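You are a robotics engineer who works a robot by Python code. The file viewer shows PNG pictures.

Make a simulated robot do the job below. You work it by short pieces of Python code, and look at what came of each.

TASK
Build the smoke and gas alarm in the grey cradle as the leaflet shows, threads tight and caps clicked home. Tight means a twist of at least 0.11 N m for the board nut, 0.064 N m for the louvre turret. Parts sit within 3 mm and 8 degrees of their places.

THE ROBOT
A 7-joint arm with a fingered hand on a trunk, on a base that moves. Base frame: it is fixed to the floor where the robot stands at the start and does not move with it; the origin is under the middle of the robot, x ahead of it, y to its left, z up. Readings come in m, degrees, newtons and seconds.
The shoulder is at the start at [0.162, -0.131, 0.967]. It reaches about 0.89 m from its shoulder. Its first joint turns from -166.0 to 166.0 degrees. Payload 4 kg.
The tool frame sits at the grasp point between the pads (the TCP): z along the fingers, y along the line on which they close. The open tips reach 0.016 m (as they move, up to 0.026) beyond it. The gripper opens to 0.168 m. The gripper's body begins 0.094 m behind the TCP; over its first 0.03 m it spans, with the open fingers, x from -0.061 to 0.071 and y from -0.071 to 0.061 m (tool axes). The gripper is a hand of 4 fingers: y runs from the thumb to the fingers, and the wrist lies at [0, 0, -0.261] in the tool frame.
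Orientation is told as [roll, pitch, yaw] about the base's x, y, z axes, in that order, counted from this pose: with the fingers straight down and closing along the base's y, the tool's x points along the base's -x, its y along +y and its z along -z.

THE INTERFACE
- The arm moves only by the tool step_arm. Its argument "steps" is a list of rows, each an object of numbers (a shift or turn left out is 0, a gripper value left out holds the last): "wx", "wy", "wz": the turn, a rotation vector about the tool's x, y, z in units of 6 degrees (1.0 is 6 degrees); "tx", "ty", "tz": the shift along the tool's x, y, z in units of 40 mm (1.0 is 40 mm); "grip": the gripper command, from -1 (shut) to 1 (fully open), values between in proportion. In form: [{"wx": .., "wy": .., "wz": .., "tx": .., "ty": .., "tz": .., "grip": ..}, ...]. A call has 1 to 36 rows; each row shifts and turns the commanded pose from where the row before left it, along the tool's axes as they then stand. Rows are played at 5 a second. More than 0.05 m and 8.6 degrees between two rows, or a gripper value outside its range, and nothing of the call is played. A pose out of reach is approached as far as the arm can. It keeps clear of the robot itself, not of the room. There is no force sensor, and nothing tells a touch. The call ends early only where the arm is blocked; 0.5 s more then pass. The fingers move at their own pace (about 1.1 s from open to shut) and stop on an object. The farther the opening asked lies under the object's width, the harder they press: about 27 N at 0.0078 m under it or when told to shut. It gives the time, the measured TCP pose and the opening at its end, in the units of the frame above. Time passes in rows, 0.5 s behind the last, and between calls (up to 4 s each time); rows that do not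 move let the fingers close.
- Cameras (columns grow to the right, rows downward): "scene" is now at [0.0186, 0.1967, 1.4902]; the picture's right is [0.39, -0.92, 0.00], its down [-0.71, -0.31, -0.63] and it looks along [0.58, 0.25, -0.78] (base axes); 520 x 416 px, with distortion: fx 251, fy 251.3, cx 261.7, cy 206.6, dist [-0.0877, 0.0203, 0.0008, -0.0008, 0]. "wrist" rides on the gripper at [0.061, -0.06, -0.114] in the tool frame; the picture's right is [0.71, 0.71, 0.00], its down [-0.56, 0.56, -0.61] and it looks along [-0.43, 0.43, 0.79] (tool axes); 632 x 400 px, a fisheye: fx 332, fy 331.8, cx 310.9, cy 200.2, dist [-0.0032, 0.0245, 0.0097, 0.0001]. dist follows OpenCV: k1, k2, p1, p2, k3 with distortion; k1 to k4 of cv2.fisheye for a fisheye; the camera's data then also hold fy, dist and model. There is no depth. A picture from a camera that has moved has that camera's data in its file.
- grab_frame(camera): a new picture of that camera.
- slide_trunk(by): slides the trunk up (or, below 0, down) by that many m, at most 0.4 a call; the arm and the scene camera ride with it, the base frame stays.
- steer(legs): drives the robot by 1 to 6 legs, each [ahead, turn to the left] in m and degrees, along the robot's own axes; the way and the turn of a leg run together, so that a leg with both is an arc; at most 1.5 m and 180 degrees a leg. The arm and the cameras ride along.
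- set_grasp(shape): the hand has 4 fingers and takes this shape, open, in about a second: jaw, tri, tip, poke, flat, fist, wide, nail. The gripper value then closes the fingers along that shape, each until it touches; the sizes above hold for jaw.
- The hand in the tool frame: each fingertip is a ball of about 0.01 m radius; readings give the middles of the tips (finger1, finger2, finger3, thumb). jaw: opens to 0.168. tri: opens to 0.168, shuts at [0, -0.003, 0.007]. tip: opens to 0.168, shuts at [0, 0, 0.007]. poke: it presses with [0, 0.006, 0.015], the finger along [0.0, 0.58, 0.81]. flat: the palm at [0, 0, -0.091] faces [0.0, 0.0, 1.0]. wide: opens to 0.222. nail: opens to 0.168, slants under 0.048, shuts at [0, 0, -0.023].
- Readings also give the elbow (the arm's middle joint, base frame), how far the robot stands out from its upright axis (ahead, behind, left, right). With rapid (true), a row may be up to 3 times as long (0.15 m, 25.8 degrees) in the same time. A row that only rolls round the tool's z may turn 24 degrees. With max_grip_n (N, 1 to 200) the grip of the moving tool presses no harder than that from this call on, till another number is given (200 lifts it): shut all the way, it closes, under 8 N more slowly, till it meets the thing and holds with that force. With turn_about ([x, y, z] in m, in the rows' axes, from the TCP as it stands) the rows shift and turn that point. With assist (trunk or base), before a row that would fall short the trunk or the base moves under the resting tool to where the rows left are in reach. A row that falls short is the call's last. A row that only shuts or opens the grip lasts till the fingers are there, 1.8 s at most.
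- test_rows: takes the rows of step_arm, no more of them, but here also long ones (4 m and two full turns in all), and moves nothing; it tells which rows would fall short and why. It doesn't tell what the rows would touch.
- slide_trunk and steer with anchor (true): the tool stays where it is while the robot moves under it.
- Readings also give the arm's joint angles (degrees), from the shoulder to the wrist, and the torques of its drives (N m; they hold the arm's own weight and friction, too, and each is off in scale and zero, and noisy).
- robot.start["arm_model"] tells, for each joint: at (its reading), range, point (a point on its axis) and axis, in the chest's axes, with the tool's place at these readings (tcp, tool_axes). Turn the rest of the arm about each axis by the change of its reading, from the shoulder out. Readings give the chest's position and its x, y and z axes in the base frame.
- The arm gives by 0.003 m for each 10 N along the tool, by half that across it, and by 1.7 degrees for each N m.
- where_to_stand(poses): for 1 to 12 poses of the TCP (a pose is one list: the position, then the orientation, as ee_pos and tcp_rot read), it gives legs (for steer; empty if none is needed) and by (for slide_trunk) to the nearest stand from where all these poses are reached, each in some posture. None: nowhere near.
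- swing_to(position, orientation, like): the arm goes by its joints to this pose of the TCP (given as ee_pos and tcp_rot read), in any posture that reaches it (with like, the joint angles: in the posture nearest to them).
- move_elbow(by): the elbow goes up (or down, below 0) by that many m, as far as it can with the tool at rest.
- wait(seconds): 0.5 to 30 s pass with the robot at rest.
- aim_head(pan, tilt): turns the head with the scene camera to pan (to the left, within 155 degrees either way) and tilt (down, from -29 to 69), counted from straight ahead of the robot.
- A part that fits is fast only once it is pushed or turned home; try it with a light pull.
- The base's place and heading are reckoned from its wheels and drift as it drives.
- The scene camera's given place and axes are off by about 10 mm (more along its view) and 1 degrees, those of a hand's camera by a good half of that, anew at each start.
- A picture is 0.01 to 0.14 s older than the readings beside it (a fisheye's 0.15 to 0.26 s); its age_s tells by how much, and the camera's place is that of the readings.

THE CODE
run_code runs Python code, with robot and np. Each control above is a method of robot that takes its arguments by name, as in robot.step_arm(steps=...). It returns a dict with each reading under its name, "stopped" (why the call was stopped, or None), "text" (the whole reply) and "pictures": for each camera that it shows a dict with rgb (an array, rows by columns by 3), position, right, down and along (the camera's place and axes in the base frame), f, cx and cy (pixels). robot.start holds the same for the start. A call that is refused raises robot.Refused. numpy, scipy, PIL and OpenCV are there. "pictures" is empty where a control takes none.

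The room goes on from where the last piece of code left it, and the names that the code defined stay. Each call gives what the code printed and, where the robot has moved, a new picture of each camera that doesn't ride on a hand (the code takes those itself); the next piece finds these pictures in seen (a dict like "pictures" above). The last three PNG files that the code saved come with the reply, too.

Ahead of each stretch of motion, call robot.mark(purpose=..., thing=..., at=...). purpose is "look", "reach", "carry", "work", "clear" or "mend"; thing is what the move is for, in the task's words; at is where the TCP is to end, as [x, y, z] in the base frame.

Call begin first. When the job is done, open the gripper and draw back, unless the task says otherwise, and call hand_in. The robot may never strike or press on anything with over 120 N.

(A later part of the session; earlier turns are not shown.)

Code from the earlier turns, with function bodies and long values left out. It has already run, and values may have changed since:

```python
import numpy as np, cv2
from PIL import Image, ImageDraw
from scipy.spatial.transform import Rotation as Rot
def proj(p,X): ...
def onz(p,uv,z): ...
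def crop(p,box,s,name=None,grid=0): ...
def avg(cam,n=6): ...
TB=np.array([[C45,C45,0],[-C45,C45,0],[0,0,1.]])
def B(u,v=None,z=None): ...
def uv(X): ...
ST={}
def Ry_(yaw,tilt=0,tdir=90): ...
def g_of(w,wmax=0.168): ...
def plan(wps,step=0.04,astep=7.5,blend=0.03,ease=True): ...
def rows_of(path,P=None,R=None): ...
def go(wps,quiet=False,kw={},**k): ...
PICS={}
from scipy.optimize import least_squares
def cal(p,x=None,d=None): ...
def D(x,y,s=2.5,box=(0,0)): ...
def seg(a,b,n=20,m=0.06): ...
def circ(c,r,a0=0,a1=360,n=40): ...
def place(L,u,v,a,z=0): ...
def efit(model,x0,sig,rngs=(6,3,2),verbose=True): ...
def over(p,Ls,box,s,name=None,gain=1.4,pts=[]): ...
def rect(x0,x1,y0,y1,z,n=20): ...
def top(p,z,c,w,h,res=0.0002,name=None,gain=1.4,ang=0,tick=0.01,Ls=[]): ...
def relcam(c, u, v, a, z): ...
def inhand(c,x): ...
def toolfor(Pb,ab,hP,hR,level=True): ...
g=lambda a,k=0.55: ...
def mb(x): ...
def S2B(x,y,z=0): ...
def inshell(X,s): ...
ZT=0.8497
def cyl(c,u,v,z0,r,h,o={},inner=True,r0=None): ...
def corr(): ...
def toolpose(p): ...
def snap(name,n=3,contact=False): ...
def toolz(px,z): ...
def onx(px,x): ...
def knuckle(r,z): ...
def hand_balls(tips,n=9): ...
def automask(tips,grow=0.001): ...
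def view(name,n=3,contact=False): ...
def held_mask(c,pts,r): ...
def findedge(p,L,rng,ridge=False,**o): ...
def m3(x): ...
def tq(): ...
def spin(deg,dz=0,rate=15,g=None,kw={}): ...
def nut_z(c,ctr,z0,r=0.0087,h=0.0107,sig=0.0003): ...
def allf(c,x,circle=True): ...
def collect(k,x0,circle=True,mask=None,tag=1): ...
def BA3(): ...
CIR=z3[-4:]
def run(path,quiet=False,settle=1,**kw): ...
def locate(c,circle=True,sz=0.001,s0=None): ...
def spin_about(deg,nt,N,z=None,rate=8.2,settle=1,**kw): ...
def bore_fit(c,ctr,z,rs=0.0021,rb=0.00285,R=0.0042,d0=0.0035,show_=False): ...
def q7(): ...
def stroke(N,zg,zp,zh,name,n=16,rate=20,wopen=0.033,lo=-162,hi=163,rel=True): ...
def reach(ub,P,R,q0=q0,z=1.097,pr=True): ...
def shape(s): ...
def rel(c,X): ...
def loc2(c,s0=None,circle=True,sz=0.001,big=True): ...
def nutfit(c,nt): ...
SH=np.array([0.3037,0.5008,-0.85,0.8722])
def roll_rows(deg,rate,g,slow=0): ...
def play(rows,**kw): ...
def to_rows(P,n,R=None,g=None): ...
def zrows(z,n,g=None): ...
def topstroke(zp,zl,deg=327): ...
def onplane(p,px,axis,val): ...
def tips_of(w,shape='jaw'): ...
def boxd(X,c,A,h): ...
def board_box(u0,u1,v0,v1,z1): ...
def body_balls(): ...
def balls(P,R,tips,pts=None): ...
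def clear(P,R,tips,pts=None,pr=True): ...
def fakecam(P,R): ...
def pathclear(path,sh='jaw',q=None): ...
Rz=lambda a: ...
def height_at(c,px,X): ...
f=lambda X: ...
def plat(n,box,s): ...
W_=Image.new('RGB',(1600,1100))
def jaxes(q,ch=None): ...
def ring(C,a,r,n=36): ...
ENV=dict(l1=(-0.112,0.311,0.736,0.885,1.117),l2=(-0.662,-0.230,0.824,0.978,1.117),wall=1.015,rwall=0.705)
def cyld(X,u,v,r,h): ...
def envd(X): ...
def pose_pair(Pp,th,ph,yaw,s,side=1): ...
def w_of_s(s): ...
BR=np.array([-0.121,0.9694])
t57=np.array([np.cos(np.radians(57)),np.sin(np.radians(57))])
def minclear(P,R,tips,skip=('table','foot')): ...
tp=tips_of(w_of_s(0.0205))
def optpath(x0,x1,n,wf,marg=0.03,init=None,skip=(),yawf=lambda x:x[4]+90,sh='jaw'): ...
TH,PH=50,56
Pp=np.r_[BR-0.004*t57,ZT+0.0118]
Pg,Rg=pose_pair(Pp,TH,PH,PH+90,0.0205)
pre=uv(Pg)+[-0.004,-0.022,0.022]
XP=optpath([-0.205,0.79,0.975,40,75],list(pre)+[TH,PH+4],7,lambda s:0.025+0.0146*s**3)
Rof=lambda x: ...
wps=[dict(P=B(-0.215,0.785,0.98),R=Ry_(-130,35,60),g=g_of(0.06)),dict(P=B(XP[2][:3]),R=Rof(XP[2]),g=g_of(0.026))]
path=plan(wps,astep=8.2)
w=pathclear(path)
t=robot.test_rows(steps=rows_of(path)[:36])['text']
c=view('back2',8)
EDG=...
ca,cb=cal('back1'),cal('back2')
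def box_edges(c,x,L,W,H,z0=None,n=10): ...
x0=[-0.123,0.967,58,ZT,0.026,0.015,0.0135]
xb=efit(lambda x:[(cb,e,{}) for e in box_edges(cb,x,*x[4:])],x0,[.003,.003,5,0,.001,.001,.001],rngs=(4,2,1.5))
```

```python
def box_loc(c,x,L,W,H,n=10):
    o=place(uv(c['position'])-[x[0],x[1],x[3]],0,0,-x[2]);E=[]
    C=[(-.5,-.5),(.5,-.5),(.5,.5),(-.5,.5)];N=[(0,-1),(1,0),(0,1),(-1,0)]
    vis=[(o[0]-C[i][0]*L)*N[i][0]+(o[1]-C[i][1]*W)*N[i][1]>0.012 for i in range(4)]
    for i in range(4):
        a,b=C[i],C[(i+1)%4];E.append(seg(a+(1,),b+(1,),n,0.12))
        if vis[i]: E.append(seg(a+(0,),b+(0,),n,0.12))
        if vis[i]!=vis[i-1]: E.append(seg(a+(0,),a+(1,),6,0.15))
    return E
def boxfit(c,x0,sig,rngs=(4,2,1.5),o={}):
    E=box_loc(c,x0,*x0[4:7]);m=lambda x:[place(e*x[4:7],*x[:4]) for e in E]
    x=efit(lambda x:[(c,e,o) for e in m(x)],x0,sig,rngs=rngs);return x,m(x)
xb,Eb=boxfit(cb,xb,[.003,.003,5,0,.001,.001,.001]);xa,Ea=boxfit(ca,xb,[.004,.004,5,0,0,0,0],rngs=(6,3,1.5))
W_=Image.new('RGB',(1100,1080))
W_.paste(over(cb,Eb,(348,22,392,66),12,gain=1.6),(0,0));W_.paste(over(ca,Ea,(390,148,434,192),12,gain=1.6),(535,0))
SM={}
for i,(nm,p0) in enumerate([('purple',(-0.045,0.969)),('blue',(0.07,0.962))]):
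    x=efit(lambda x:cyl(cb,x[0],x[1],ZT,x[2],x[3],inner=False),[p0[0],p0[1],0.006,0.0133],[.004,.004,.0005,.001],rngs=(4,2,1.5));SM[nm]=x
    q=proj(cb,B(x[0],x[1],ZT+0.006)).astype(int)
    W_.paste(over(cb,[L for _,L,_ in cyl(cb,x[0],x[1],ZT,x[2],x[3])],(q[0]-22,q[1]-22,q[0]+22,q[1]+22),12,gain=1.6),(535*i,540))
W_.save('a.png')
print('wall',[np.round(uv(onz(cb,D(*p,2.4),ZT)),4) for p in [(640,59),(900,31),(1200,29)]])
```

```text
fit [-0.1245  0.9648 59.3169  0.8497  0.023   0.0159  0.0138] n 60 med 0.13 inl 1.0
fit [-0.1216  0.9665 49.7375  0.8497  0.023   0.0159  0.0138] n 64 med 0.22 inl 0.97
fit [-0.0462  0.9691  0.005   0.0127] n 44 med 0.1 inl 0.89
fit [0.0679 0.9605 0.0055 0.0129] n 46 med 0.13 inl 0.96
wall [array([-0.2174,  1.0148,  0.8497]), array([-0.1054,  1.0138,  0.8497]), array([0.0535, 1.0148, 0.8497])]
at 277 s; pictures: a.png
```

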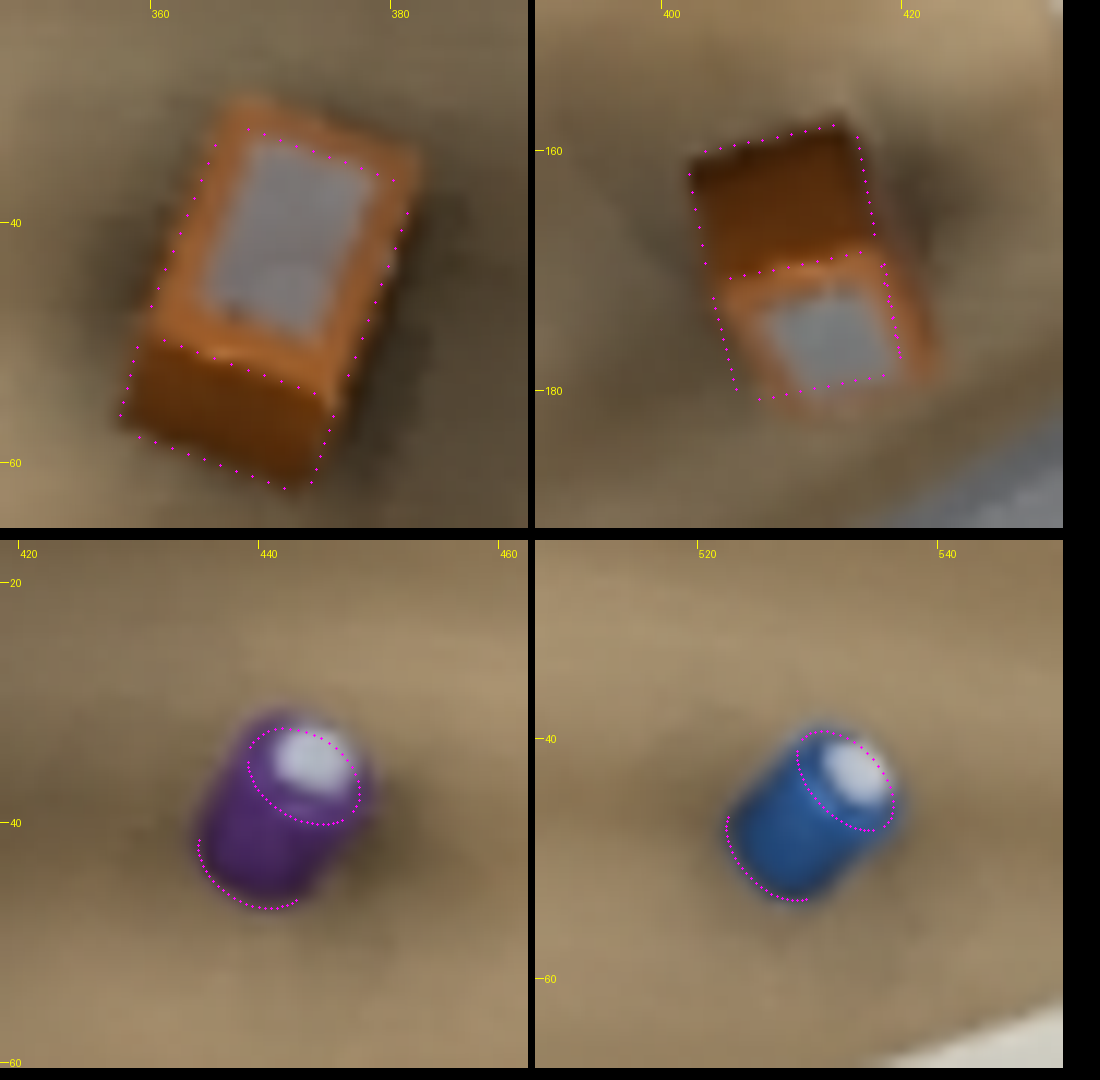

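```python
BR=np.array([-0.1237,0.9661]);dirv=lambda a:np.array([np.cos(np.radians(a)),np.sin(np.radians(a))])
ENV.update(l1=(-0.111,0.311,0.736,0.885,1.117),l2=(-0.662,-0.232,0.824,0.978,1.117),wall=1.014)
TH,PH=50,59
Pp=np.r_[BR-0.003*dirv(59.3),ZT+0.0118];Pg,Rg=pose_pair(Pp,TH,PH,PH+90,0.021);clear(Pg,Rg,tips_of(w_of_s(0.021)))
pre=uv(Pg)+[-0.005,-0.018,0.02]
XP2=optpath(XP[2],list(pre)+[TH,PH+2],5,lambda s:0.024+0.017*s**4,init=np.vstack([XP[2:-1],list(pre)+[TH,PH+2]]))
ws=[0.024+0.017*s**4 for s in np.linspace(0,1,7)]
wps=[dict(P=B(x[:3]),R=Rof(x),g=g_of(w),step=0.018,astep=4) for x,w in zip(XP2[1:],ws[1:])]
path=plan(wps);w=pathclear(path);t=robot.test_rows(steps=rows_of(path)[:36])['text'];print(t)
```

```text
{'l1': (52.3, 'j7'), 'l2': (17.2, 'palm'), 'wall': (4.7, 'finger4'), 'rwall': (776.8, 'finger1'), 'foot': (1.9, 'finger2'), 'rib': (64.7, 'finger1'), 'table': (-0.0, 'finger2'), 'greycap': (24.9, 'finger3'), 'lens': (56.8, 'finger2')}
[-0.203  0.812  0.971] [47. 80.] [('l1', 45.4, 'finger1'), ('l2', 46.6, 'finger4'), ('lens', 85.7, 'finger2')]
[-0.198  0.826  0.967] [50. 80.] [('l2', 35.6, 'finger4'), ('l1', 36.6, 'finger1'), ('greycap', 77.5, 'finger3')]
[-0.189  0.845  0.959] [52. 79.] [('l1', 25.5, 'finger1'), ('l2', 26.6, 'finger3'), ('greycap', 63.7, 'finger3')]
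[-0.17   0.873  0.946] [54. 76.] [('l1', 17.0, 'finger1'), ('l2', 18.5, 'finger3'), ('greycap', 48.6, 'finger3')]
[-0.146  0.907  0.927] [55. 70.] [('l2', 13.2, 'finger3'), ('l1', 17.7, 'palm'), ('greycap', 31.8, 'finger3')]
[-0.132  0.936  0.912] [53. 65.] [('l1', 20.2, 'palm'), ('greycap', 20.7, 'finger3'), ('l2', 21.2, 'finger3')]
[-0.126  0.952  0.902] [50. 61.] [('l2', 12.9, 'palm'), ('foot', 17.5, 'finger2'), ('table', 20.0, 'finger2')]
12 rows {'l1': (15.8, 'palm', 8), 'l2': (8.7, 'finger3', 6), 'wall': (23.0, 'finger4', 11), 'rwall': (780.9, 'finger1', 11), 'foot': (17.5, 'finger2', 11), 'rib': (61.2, 'finger1', 10), 'table': (20.0, 'finger2', 11), 'greycap': (19.8, 'finger3', 9), 'lens': (46.7, 'finger2', 7)} q end [ 41.  51.  52.  81.  20.   1. 152.] 0.0
every row is in reach
fingertips at the last pose, as now bent (base frame): [[0.603, 0.751, 0.911], [0.584, 0.746, 0.886], [0.575, 0.776, 0.887], [0.594, 0.781, 0.911]]
at 277 s; pictures: scene
```

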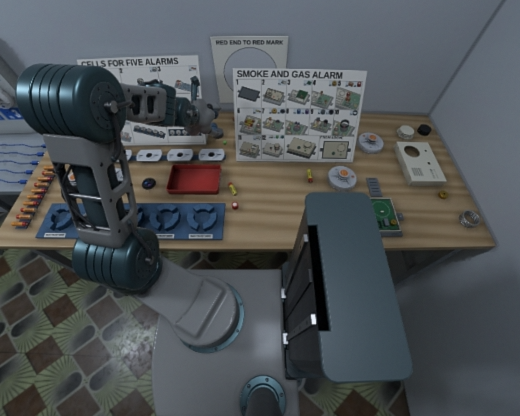

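```python
XP2[3][0]+=0.002;XP2[4][0]+=0.003
wps=[dict(P=B(x[:3]),R=Rof(x),g=g_of(w),step=0.018,astep=4) for x,w in zip(XP2[1:],ws[1:])]
path=plan(wps);w=pathclear(path)
run(path,settle=2);print(ST['r']['fingertips'])
c=view('brown1',6)
xb=np.array([BR[0],BR[1],59.3,ZT,0.026,0.016,0.0138])
xb,Eb=boxfit(c,xb,[.003,.003,4,0,0,0,0],rngs=(4,2,1.5))
over(c,Eb+EDG,(0,0,632,400),2.4,'a.png',gain=1.4)
```

```text
12 rows {'l1': (14.0, 'finger1', 5), 'l2': (11.1, 'finger3', 6), 'wall': (23.0, 'finger4', 11), 'rwall': (780.9, 'finger1', 11), 'foot': (17.5, 'finger2', 11), 'rib': (61.2, 'finger1', 10), 'table': (20.0, 'finger2', 11), 'greycap': (19.8, 'finger3', 9), 'lens': (47.8, 'finger2', 7)} q end [ 41.  51.  52.  81.  20.   1. 152.] 0.0
t 279.5 uvz [-0.1254  0.9526  0.9008] rot [-39.9, 32.7, 139.0] w 0.0412 jaw stop None
  q [41.0, 51.4, 51.7, 80.6, 19.4, 0.8, 152.0] tq [-0.35, 0.34, -19.26, -5.37, 0.51, -1.16, -0.02] chestz 1.099 base [-0.0868  0.2066] 134.4
  err uvz mm [ 0.6  0.1 -1.3] deg [-0.19  0.09  0.15]
[[0.0302, 0.0002, 0.007], [-0.0005, 0.0301, 0.0069], [-0.0305, 0.0002, 0.0071], [-0.0003, -0.0294, 0.0068]]
fit [-0.1241  0.9666 58.8849  0.8497  0.026   0.016   0.0138] n 48 med 0.28 inl 1.0
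at 280 s; pictures: scene, a.png
```

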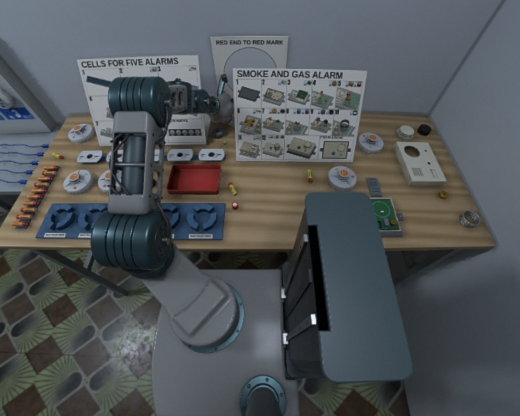

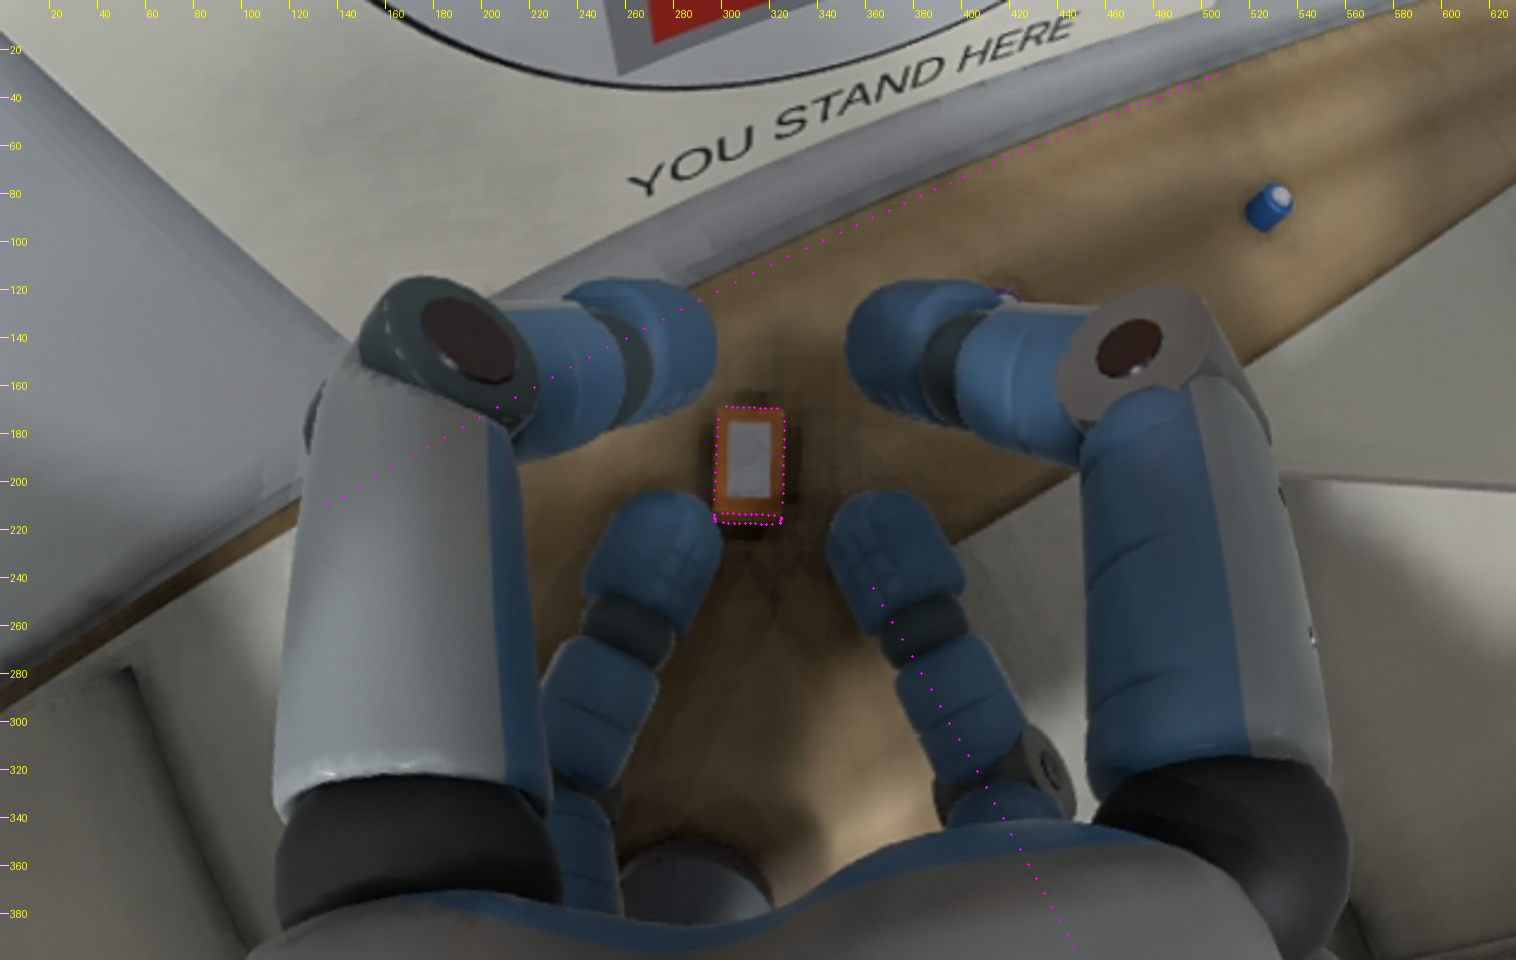

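```python
BR=xb[:2];PH=58.9;off=ST['cP']-c['tP'];off[2]=0
Pp=np.r_[BR-0.002*dirv(PH),ZT+0.0122]
P1,Rg=pose_pair(Pp,TH,PH,PH+90,0.0212);P2,_=pose_pair(Pp-[0,0,0.0008],TH,PH,PH+90,0.018);P3,_=pose_pair(Pp-[0,0,0.0016],TH,PH,PH+90,0.016)
clear(P1,Rg,tips_of(w_of_s(0.0212)))
go([dict(P=P1+off+B(0,0,0.008)-B(*(0.004*dirv(PH)),0),R=Rg,step=0.008),dict(P=P1+off,step=0.005)],kw=dict(settle=1))
c=view('brown2',3,True);print(ST['r']['fingertips'])
x2,E2=boxfit(c,xb,[.003,.003,4,0,0,0,0],rngs=(4,2,1.5));print(rel(c,np.r_[x2[:2],ZT+0.012]))
over(c,E2,(222,110,422,290),5,'a.png',gain=1.8)
```

```text
{'l1': (52.7, 'j7'), 'l2': (17.6, 'palm'), 'wall': (3.0, 'finger4'), 'rwall': (776.6, 'finger1'), 'foot': (2.8, 'finger2'), 'rib': (65.5, 'finger1'), 'table': (0.4, 'finger2'), 'greycap': (26.4, 'finger3'), 'lens': (58.1, 'finger2')}
t 281.3 uvz [-0.1196  0.9712  0.8819] rot [-39.9, 32.5, 136.6] w 0.0412 jaw stop None
  q [44.2, 46.9, 57.8, 73.2, 22.2, 3.0, 154.0] tq [0.62, -0.34, -19.36, -6.05, 0.63, -1.04, -0.02] chestz 1.099 base [-0.0868  0.2066] 134.4
  err uvz mm [ 1.1 -0.2 -0.7] deg [-0.19  0.29 -0.15]
[[0.0302, 0.0002, 0.007], [-0.0005, 0.0301, 0.0069], [-0.0305, 0.0002, 0.0071], [-0.0003, -0.0294, 0.0068]]
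fit [-0.1247  0.9649 59.796   0.8497  0.026   0.016   0.0138] n 53 med 0.27 inl 0.85
[-0.0151  0.0147  0.0081]
at 281 s; pictures: scene, a.png
```

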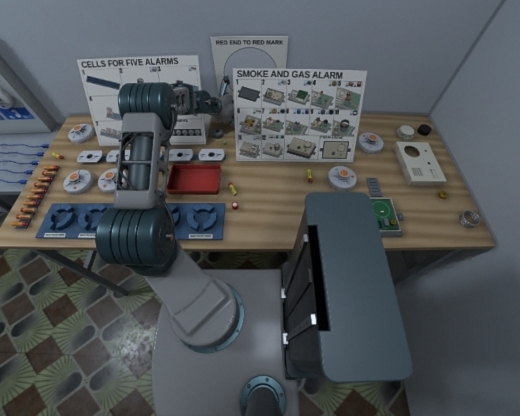

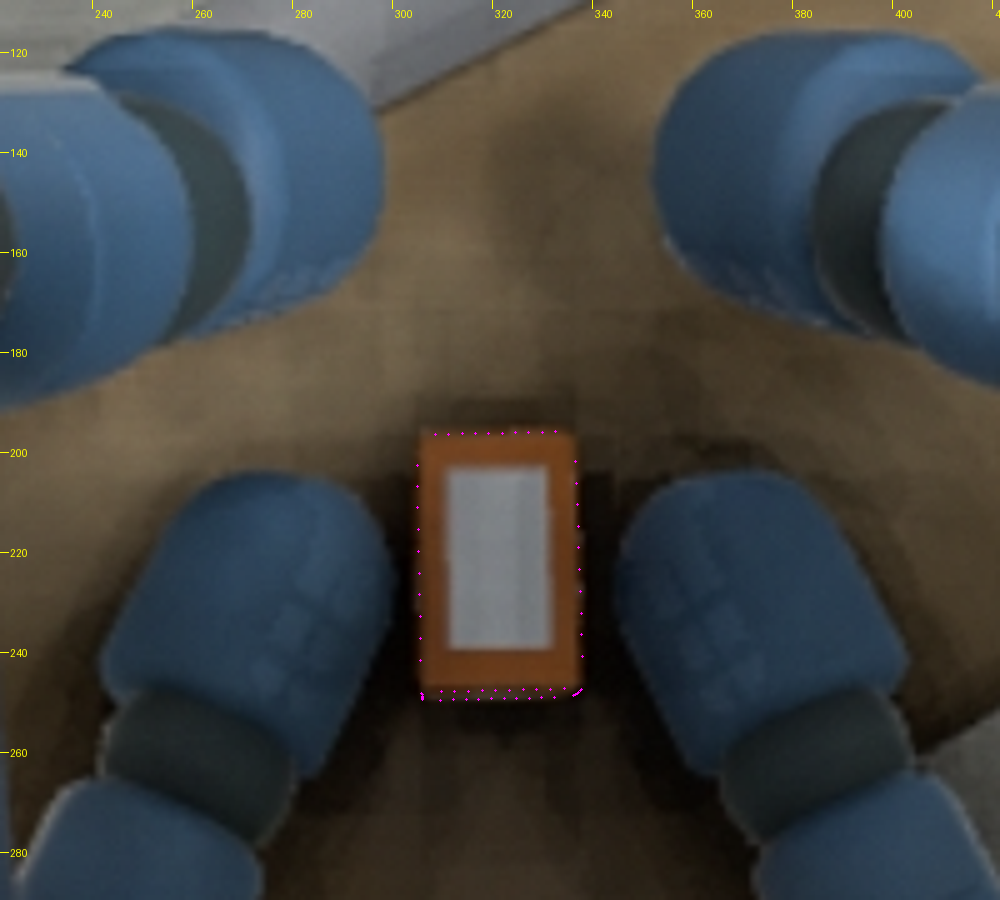

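```python
run([(P2+off,Rg,g_of(w_of_s(0.0185))),(P3+off,Rg,g_of(w_of_s(0.0165)))],quiet=True,settle=0,max_grip_n=9)
r=play([dict(grip=-1.),dict(),dict(),dict()],max_grip_n=9)
c=view('brown3',3,True);crop(g(c['rgb'],0.6),(222,110,422,290),5,'a.png',grid=20)
```

```text
err uvz mm [2.1 0.3 0.5] deg [-0.19  0.29 -0.25]
t 288.1 q7 154.4 P [-0.1204  0.9689  0.8773] err [2.  0.4 0.2] tq [0.22, -0.16, -19.68, -5.64, 0.67, -1.06, -0.01] tips [[9, 0, 8], [0, 21, 6], [-21, 0, 6], [0, -10, 7]]
at 289 s; pictures: scene, a.png
```

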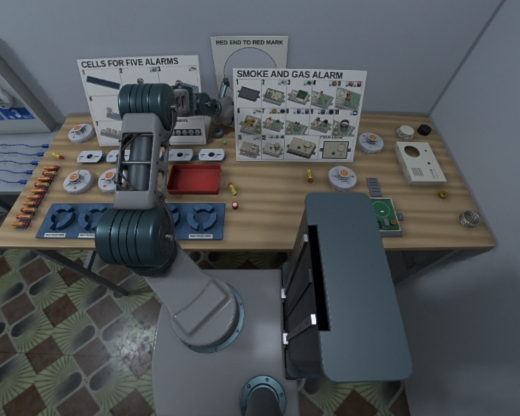

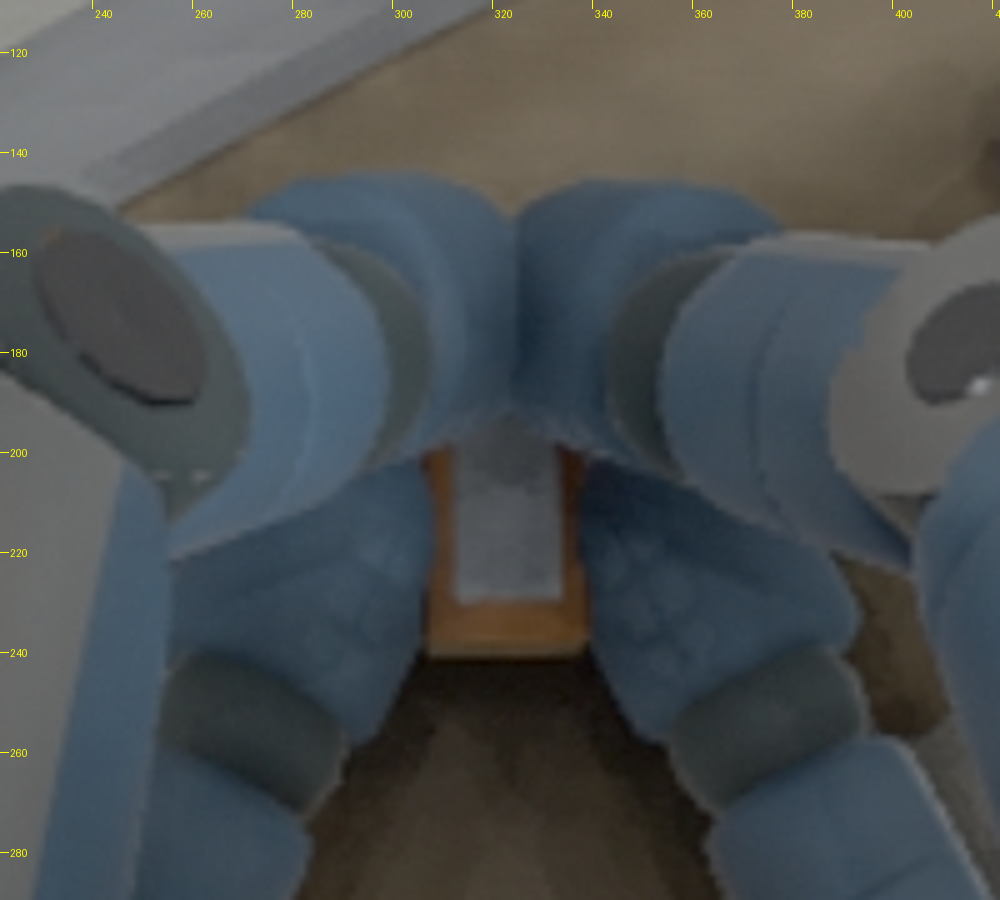

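```python
RS=S2B(0.0155,-0.0375)
robot.mark(purpose='carry',thing='brown sensor',at=[float(a) for a in B(RS[0],RS[1],0.90)])
go([dict(P=ST['cP']+[0,0,0.010],step=0.006),dict(P=B(XP2[-1][:3]),R=Rof(XP2[-1]),step=0.012)],kw=dict(settle=1));print(ST['r']['fingertips'])
c=view('brown4',4)
W_=Image.new('RGB',(1400,700))
for i,n in enumerate(['brown3','brown4']): W_.paste(crop(g(PICS[n]['rgb'],0.6),(272,165,372,265),7,grid=10),(i*700,0))
W_.save('a.png')
```

```text
t 290.9 uvz [-0.1254  0.952   0.9021] rot [-40.0, 32.7, 138.8] w 0.0075 jaw stop None
  q [40.9, 51.7, 51.7, 80.5, 19.5, 0.9, 152.1] tq [0.19, 0.01, -19.21, -5.83, 0.57, -1.07, -0.02] chestz 1.099 base [-0.0868  0.2066] 134.4
  err uvz mm [ 0.7 -0.5  0. ] deg [-0.11  0.09  0.  ]
[[0.0088, 0.0001, 0.0077], [-0.0002, 0.0208, 0.0057], [-0.0213, 0.0003, 0.0057], [0.0002, -0.0105, 0.0069]]
at 293 s; pictures: scene, a.png
```

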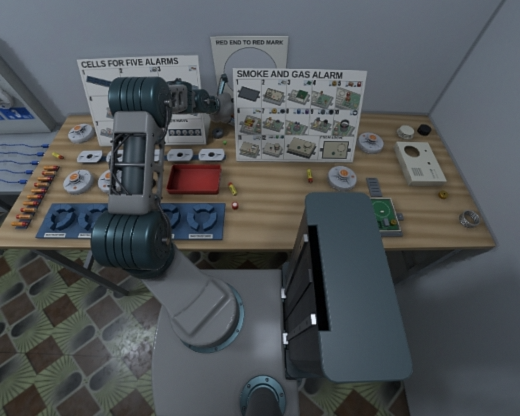

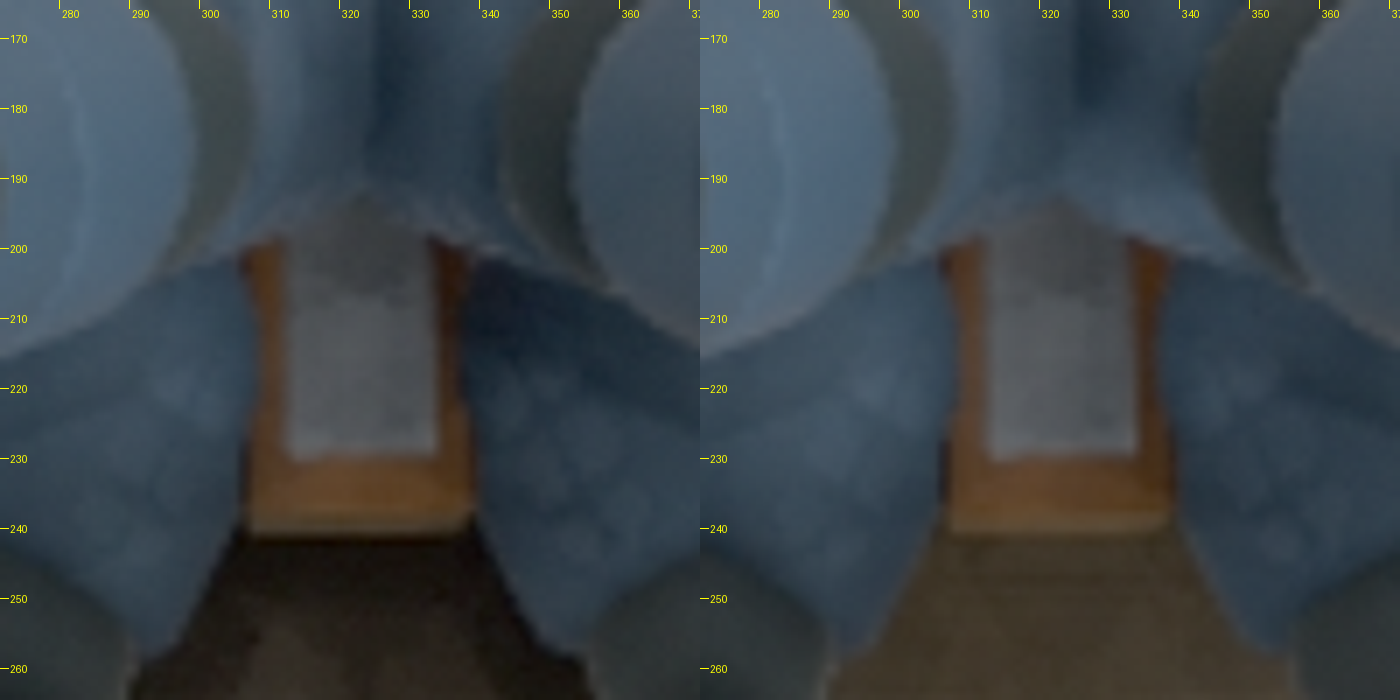

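```python
c3=cal('brown3')
def bm_(x,pad=0.0003):
    L,W,H=0.026,0.016,0.0138;l,w=0.0183/2,0.0103/2
    E=[seg((-L/2,-W/2,H),(-L/2,W/2,H),12,0.12),seg((-l,-w,H+pad),(-l,w,H+pad),10,0.15),seg((-l,-w,H+pad),(0.004,-w,H+pad),12,0.1),seg((-l,w,H+pad),(0.004,w,H+pad),12,0.1),seg((-L/2,-W/2,0),(-L/2,W/2,0),12,0.12)]
    return [place(e,*x[:4]) for e in E]
c2=cal('brown2');x2=efit(lambda x:[(c2,e,{}) for e in bm_(x)[:4]],[BR[0],BR[1],59,ZT],[.003,.003,3,0],rngs=(4,2,1.5))
x3=efit(lambda x:[(c3,e,{}) for e in bm_(x)[:4]],[BR[0],BR[1],59,ZT],[.003,.003,3,0],rngs=(3,1.5,1))
over(c3,bm_(x3),(272,165,372,265),8,'a.png',gain=2.2)
hP,hR=inhand(c3,list(x3)+[0,0]);print(hP,Rot.from_matrix(hR).as_euler('xyz',degrees=True))
Pt,Rt=toolfor(S2B(0.0155,-0.0375,0.035),SH[2],hP,hR);print(uv(Pt))
wps=[dict(P=B(x[:3]),R=Rof(x),step=0.022,astep=5) for x in XP2[-2::-1]]+[dict(P=B(-0.195,0.73,0.98),R=Ry_(165,48,75)),dict(P=B(-0.08,0.61,0.98),R=Ry_(130,48,40)),dict(P=Pt+B(-0.06,0.02,0.035),R=Ry_(93,50,3)),dict(P=Pt,R=Rt,step=0.025)]
path=plan(wps);w=pathclear([(a,b,g_of(0.022)) for a,b,_ in path]);t=robot.test_rows(steps=rows_of(path)[:36])['text'];print(t)
```

```text
fit [-0.1245  0.9652 59.4443  0.8497] n 42 med 0.25 inl 1.0
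fit [-0.1244  0.9662 58.731   0.8497] n 10 med 0.02 inl 1.0
[-0.018   0.0161  0.0145] [179.8846 -49.7049 -45.0025]
[0.3231 0.4616 0.935 ]
29 rows {'l1': (13.5, 'palm', 2), 'l2': (13.5, 'finger3', 3), 'wall': (34.4, 'finger4', 0), 'rwall': (355.3, 'finger4', 28), 'foot': (25.3, 'finger2', 0), 'rib': (63.9, 'finger1', 1), 'table': (27.5, 'finger2', 0), 'greycap': (21.9, 'finger3', 1), 'lens': (48.4, 'finger2', 2)} q end [ 59. 100.  32. 110.  16.  -9. 152.] 0.0
every row is in reach
fingertips at the last pose, as now bent (base frame): [[0.557, 0.086, 0.937], [0.541, 0.091, 0.922], [0.562, 0.111, 0.922], [0.567, 0.095, 0.938]]
at 295 s; pictures: scene, a.png
```

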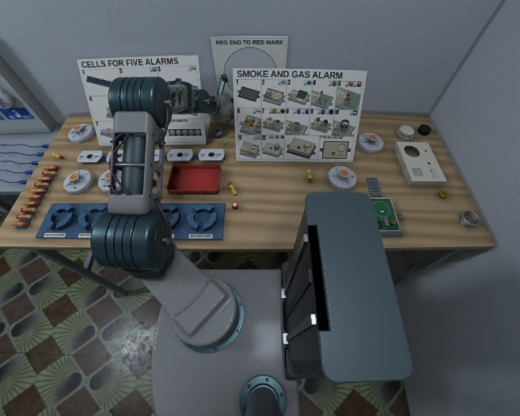

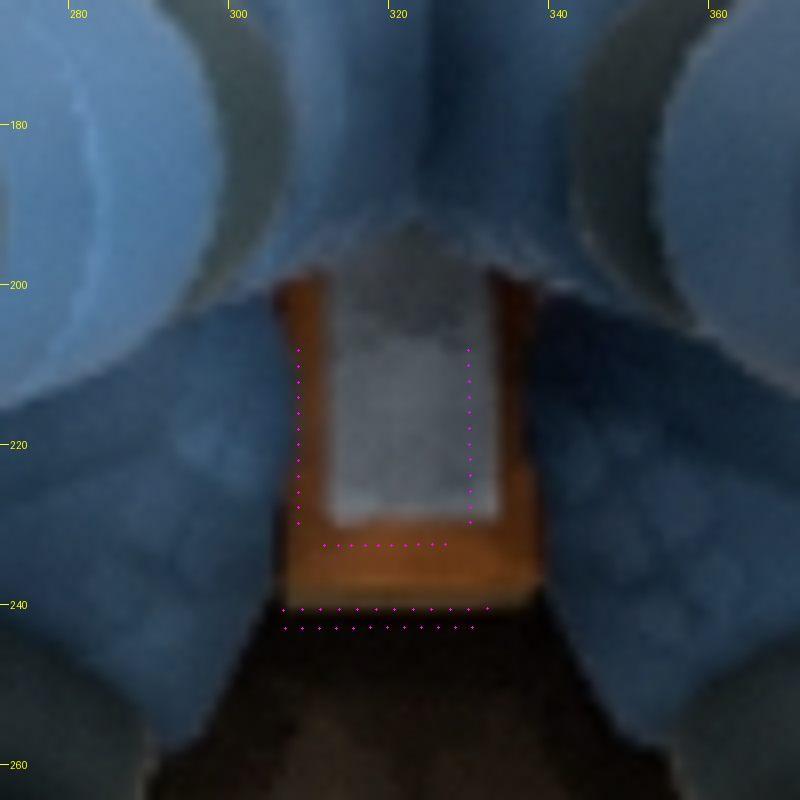

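```python
c3=cal('brown3');c3['mask']=None
x0=np.r_[BR+0.0017*dirv(59-90)+0.001*dirv(59),59,ZT]
x3=efit(lambda x:[(c3,e,{}) for e in bm_(x)[1:]],x0,[.003,.003,3,0],rngs=(2,1.5,1))
over(c3,bm_(x3),(272,165,372,265),8,'a.png',gain=2.2)
hP,hR=inhand(c3,list(x3)+[0,0]);print(hP,Rot.from_matrix(hR).as_euler('xyz',degrees=True))
Pt,Rt=toolfor(S2B(0.0155,-0.0375,0.035),SH[2],hP,hR);print(uv(Pt))
```

```text
fit [-0.1222  0.9664 59.1616  0.8497] n 46 med 0.19 inl 1.0
[-0.0162  0.0167  0.0155] [-179.6075  -49.7038  -45.6683]
[0.3218 0.4633 0.935 ]
at 295 s; pictures: a.png
```

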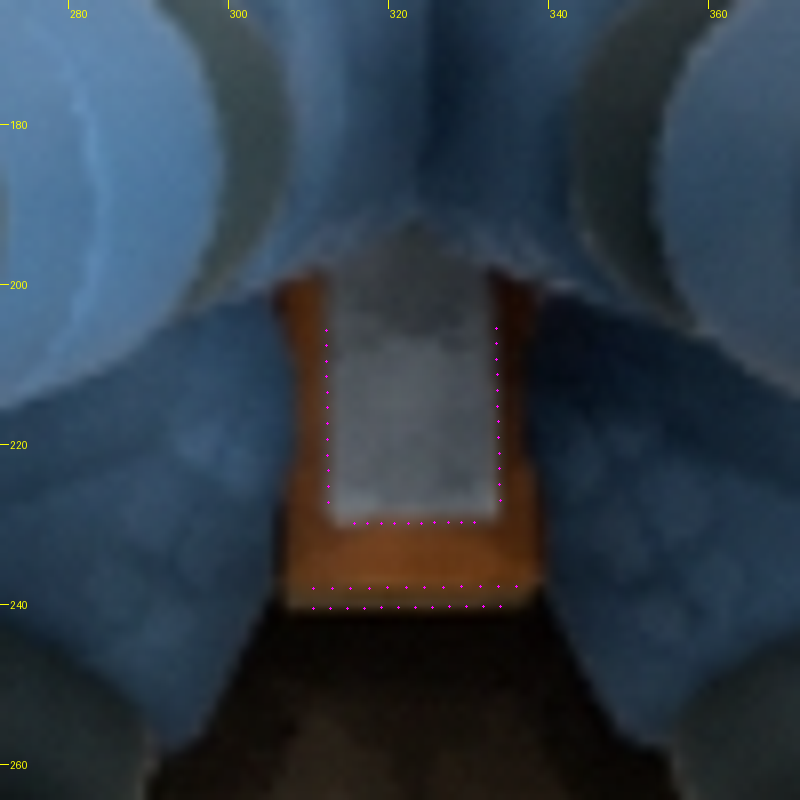

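```python
Pt,Rt=toolfor(S2B(0.0155-0.045,-0.0375,0.03),SH[2],hP,hR)
wps=[dict(P=B(x[:3]),R=Rof(x),step=0.022,astep=5) for x in XP2[-2::-1]]+[dict(P=B(-0.195,0.73,0.98),R=Ry_(165,48,75)),dict(P=B(-0.08,0.61,0.98),R=Ry_(130,48,40)),dict(P=Pt+B(-0.06,0.02,0.03),R=Ry_(93,50,3)),dict(P=Pt,R=Rt,step=0.025)]
path=plan(wps);w=pathclear([(a,b,g_of(0.022)) for a,b,_ in path]);t=robot.test_rows(steps=rows_of(path)[:36])['text'];assert 'every row' in t
run(path,settle=2)
c=view('brown5',8);Nh=c['tP']+c['tR']@hP
cm=held_mask(c,[Nh+[0,0,0.01]],0.018);s=loc2(cm)
sc=avg('scene',8);PICS['sc_brown5']=sc;sc['q']=ST['r']['joint angles']
over(c,[place(L,*s) for L in rect(-.09,.09,-.06,.06,0)+rect(0.002,0.029,-0.046,-0.029,0.0025)]+[place(circ(CIR[:3],CIR[3]),*s)],(0,0,632,400),2.4,'a.png',gain=1.5)
```

```text
28 rows {'l1': (13.5, 'palm', 2), 'l2': (13.7, 'finger3', 3), 'wall': (34.4, 'finger4', 0), 'rwall': (401.5, 'finger4', 27), 'foot': (25.3, 'finger2', 0), 'rib': (63.9, 'finger1', 1), 'table': (27.5, 'finger2', 0), 'greycap': (21.9, 'finger3', 1), 'lens': (48.4, 'finger2', 2)} q end [ 53. 101.  29. 117.  21. -11. 157.] 0.0
t 303.7 uvz [0.2778 0.4627 0.9325] rot [-39.7, 32.8, 76.9] w 0.0075 jaw stop None
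  q [49.6, 104.0, 29.9, 114.0, 20.7, -9.7, 156.7] tq [0.04, 0.01, -14.35, -4.73, 0.69, -1.14, -0.01] chestz 1.098 base [-0.0868  0.2066] 134.4
  err uvz mm [ 0.9 -1.2  2.5] deg [-0.31  0.01  0.22]
fit [ 0.3036  0.5017 -1.0326  0.8713] n 153 med 0.25 inl 0.97
at 310 s; pictures: scene, a.png
```

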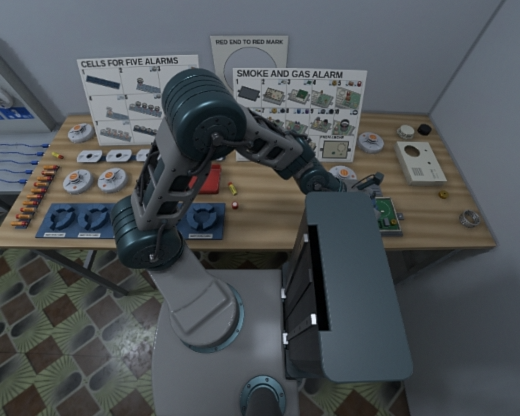

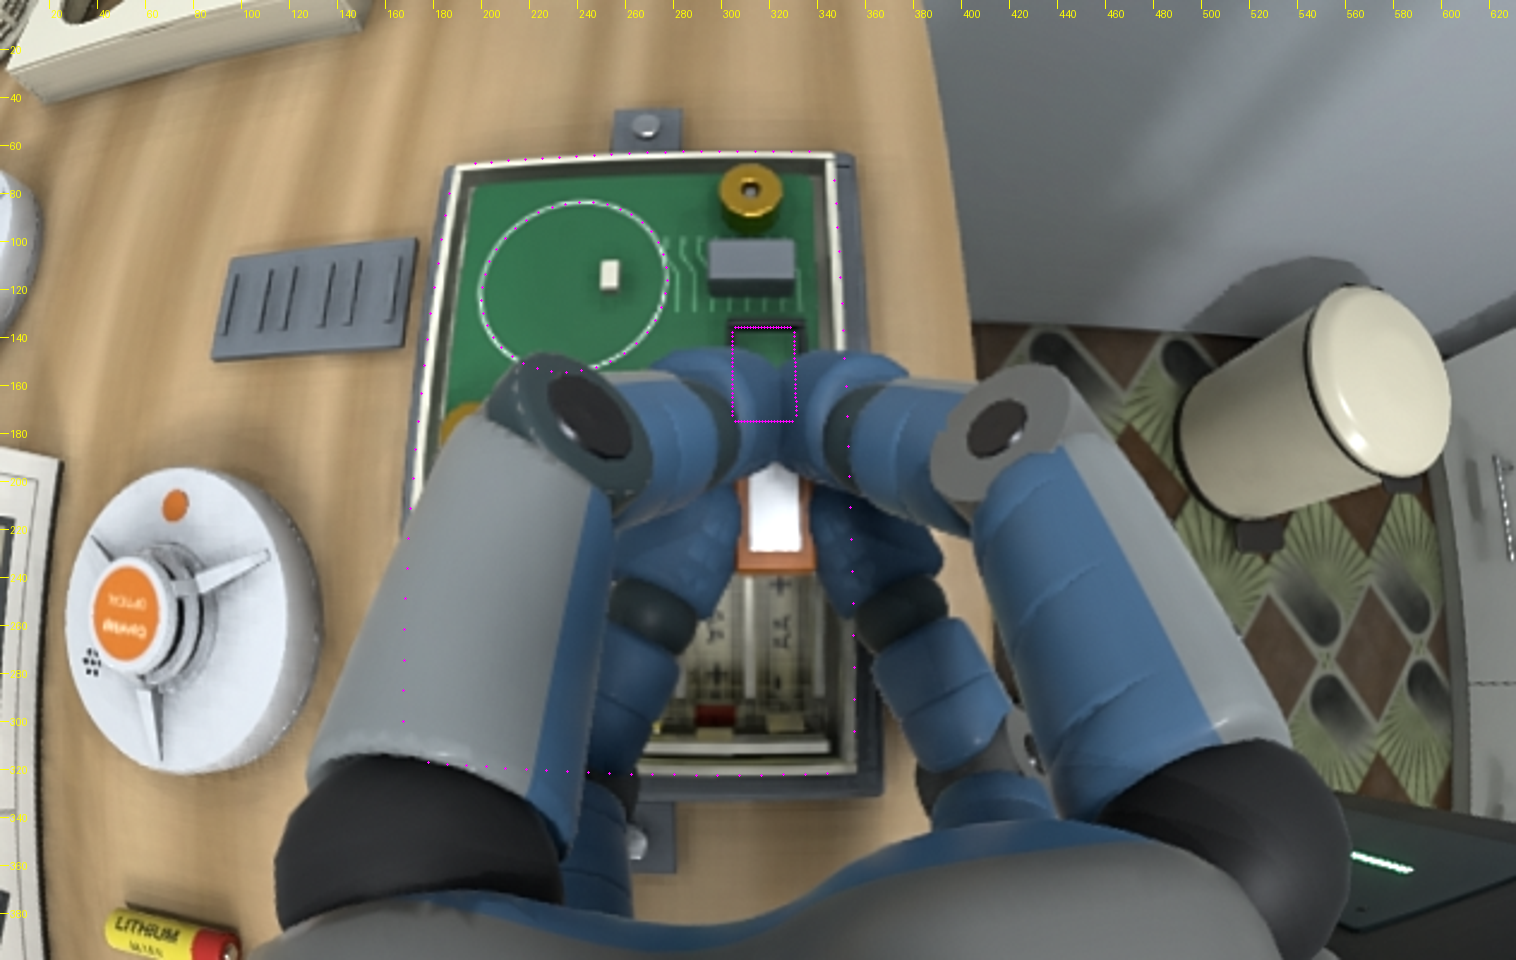

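```python
ce=cal('nut2e');ce['mask']=automask(PICS['nut2e']['tips']);Nh_=ce['tP']+ce['tR']@np.array([0,0,0.007])
se=loc2(held_mask(ce,[Nh_,Nh_+[0,0,-0.008]],0.0125))
re=relcam(ce,*se);r5=relcam(c,*s)
for q in (re,r5): q['rgb']=g(q['rgb'],0.5)
W_=Image.new('RGB',(1600,1000))
for i,q in enumerate((re,r5)):
    W_.paste(top(q,0.0025,(0.016,-0.02),0.08,0.075,0.0001,gain=1.2,tick=0.005,Ls=rect(0.002,0.029,-0.046,-0.029,0.0025)+rect(-0.0005,0.0315,-0.0485,-0.0265,0.0025)+[circ((0.001,0,0.0025),0.0135),circ((0.001,0,0.0025),0.0105)]),(800*i,0))
W_.save('a.png')
```

```text
fit [ 0.3035  0.5014 -0.8969  0.8722] n 165 med 0.09 inl 0.99
at 310 s; pictures: a.png
```

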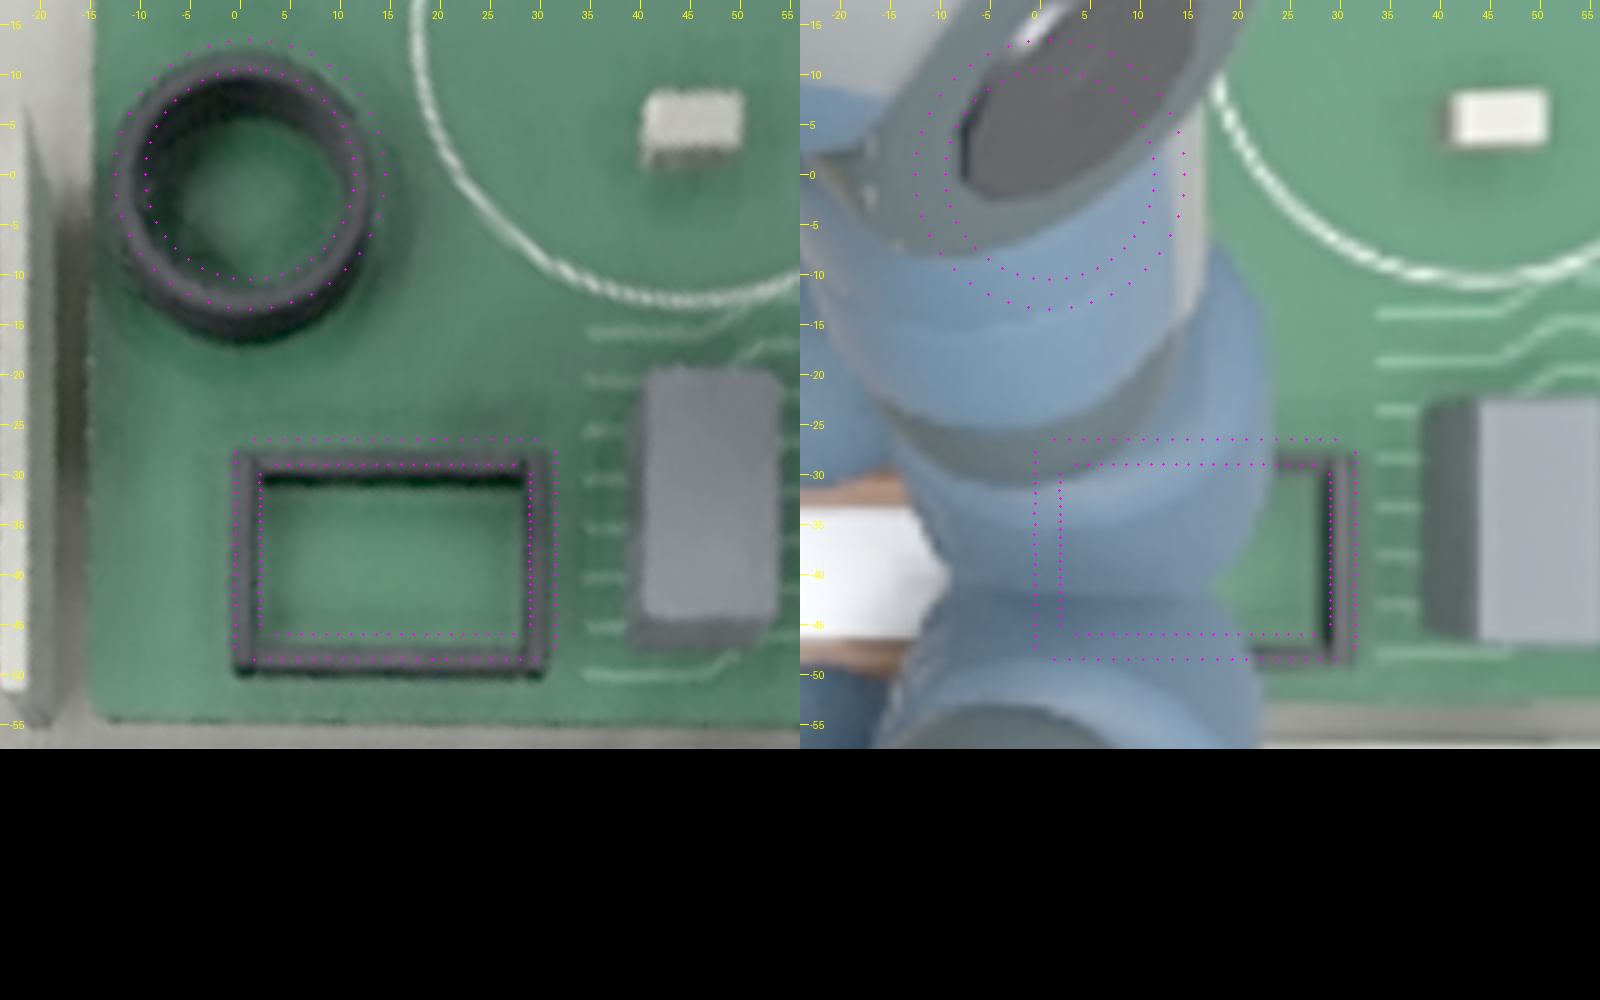

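```python
SH=np.array([0.3036,0.5013,-0.9,0.8717]);RSK=np.array([0.0153,-0.0384])
def part_in_shell(c,s,hP,hR):
    Pb=uv(c['tP']+c['tR']@hP);e=Rot.from_matrix(TB.T@c['tR']@hR).as_euler('xyz',degrees=True)
    return inshell(Pb,s),np.round([e[0],e[1],e[2]-s[2]],2)
def servo(c,s,hP,hR,tgt,ang=0,rot=True):
    """commanded pose that puts the held part at tgt (shell frame), from what picture c shows"""
    Pt,Rt=toolfor(place(tgt,*s),s[2]+ang,hP,hR)
    if not rot: Rt=c['tR'];Pt=B(place(tgt,*s))-Rt@hP
    return ST['cP']+Pt-c['tP'],(Rt@c['tR'].T)@ST['cR']
Pt,Rt=servo(c,s,hP,hR,[RSK[0],RSK[1],0.0062])
go([dict(P=Pt+[0,0,0.012],R=Rt,step=0.02),dict(P=Pt,step=0.008)],kw=dict(settle=2))
c=view('brown6',4);Nh=c['tP']+c['tR']@hP
s=loc2(held_mask(c,[Nh+[0,0,0.01]],0.018),big=False)
cc=dict(c);cc['mask']=None
Pb=uv(Nh);x6=efit(lambda x:[(cc,e,{}) for e in bm_(x)[1:]],[Pb[0],Pb[1],s[2],Pb[2]],[.001,.001,1,0],rngs=(2,1.5,1))
print('model',part_in_shell(c,s,hP,hR),'seen',inshell([x6[0],x6[1],x6[3]],s),x6[2]-s[2])
over(c,bm_(x6)+[place(L+[RSK[0],RSK[1],0],*s) for L in rect(-0.0161,0.0161,-0.011,0.011,0.0025)],(222,110,422,290),5,'a.png',gain=1.8)
```

```text
t 314.0 uvz [0.3227 0.4622 0.9049] rot [-39.9, 32.5, 76.2] w 0.0075 jaw stop None
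  q [55.7, 101.9, 37.5, 107.1, 17.9, -11.3, 154.4] tq [0.04, -0.06, -16.28, -4.84, 0.64, -1.04, 0.04] chestz 1.098 base [-0.0868  0.2066] 134.4
  err uvz mm [ 1.6 -0.9  1.1] deg [-0.15  0.03 -0.1 ]
fit [ 0.3036  0.5016 -0.8696  0.8705] n 112 med 0.27 inl 0.93
fit [ 0.3186  0.4635 -1.0143  0.8771] n 41 med 0.29 inl 0.9
model (array([ 0.0153, -0.0383,  0.0065]), array([ 0.12,  0.04, -0.28])) seen [ 0.0156 -0.0379  0.0065] -0.14469169734748233
at 316 s; pictures: scene, a.png
```

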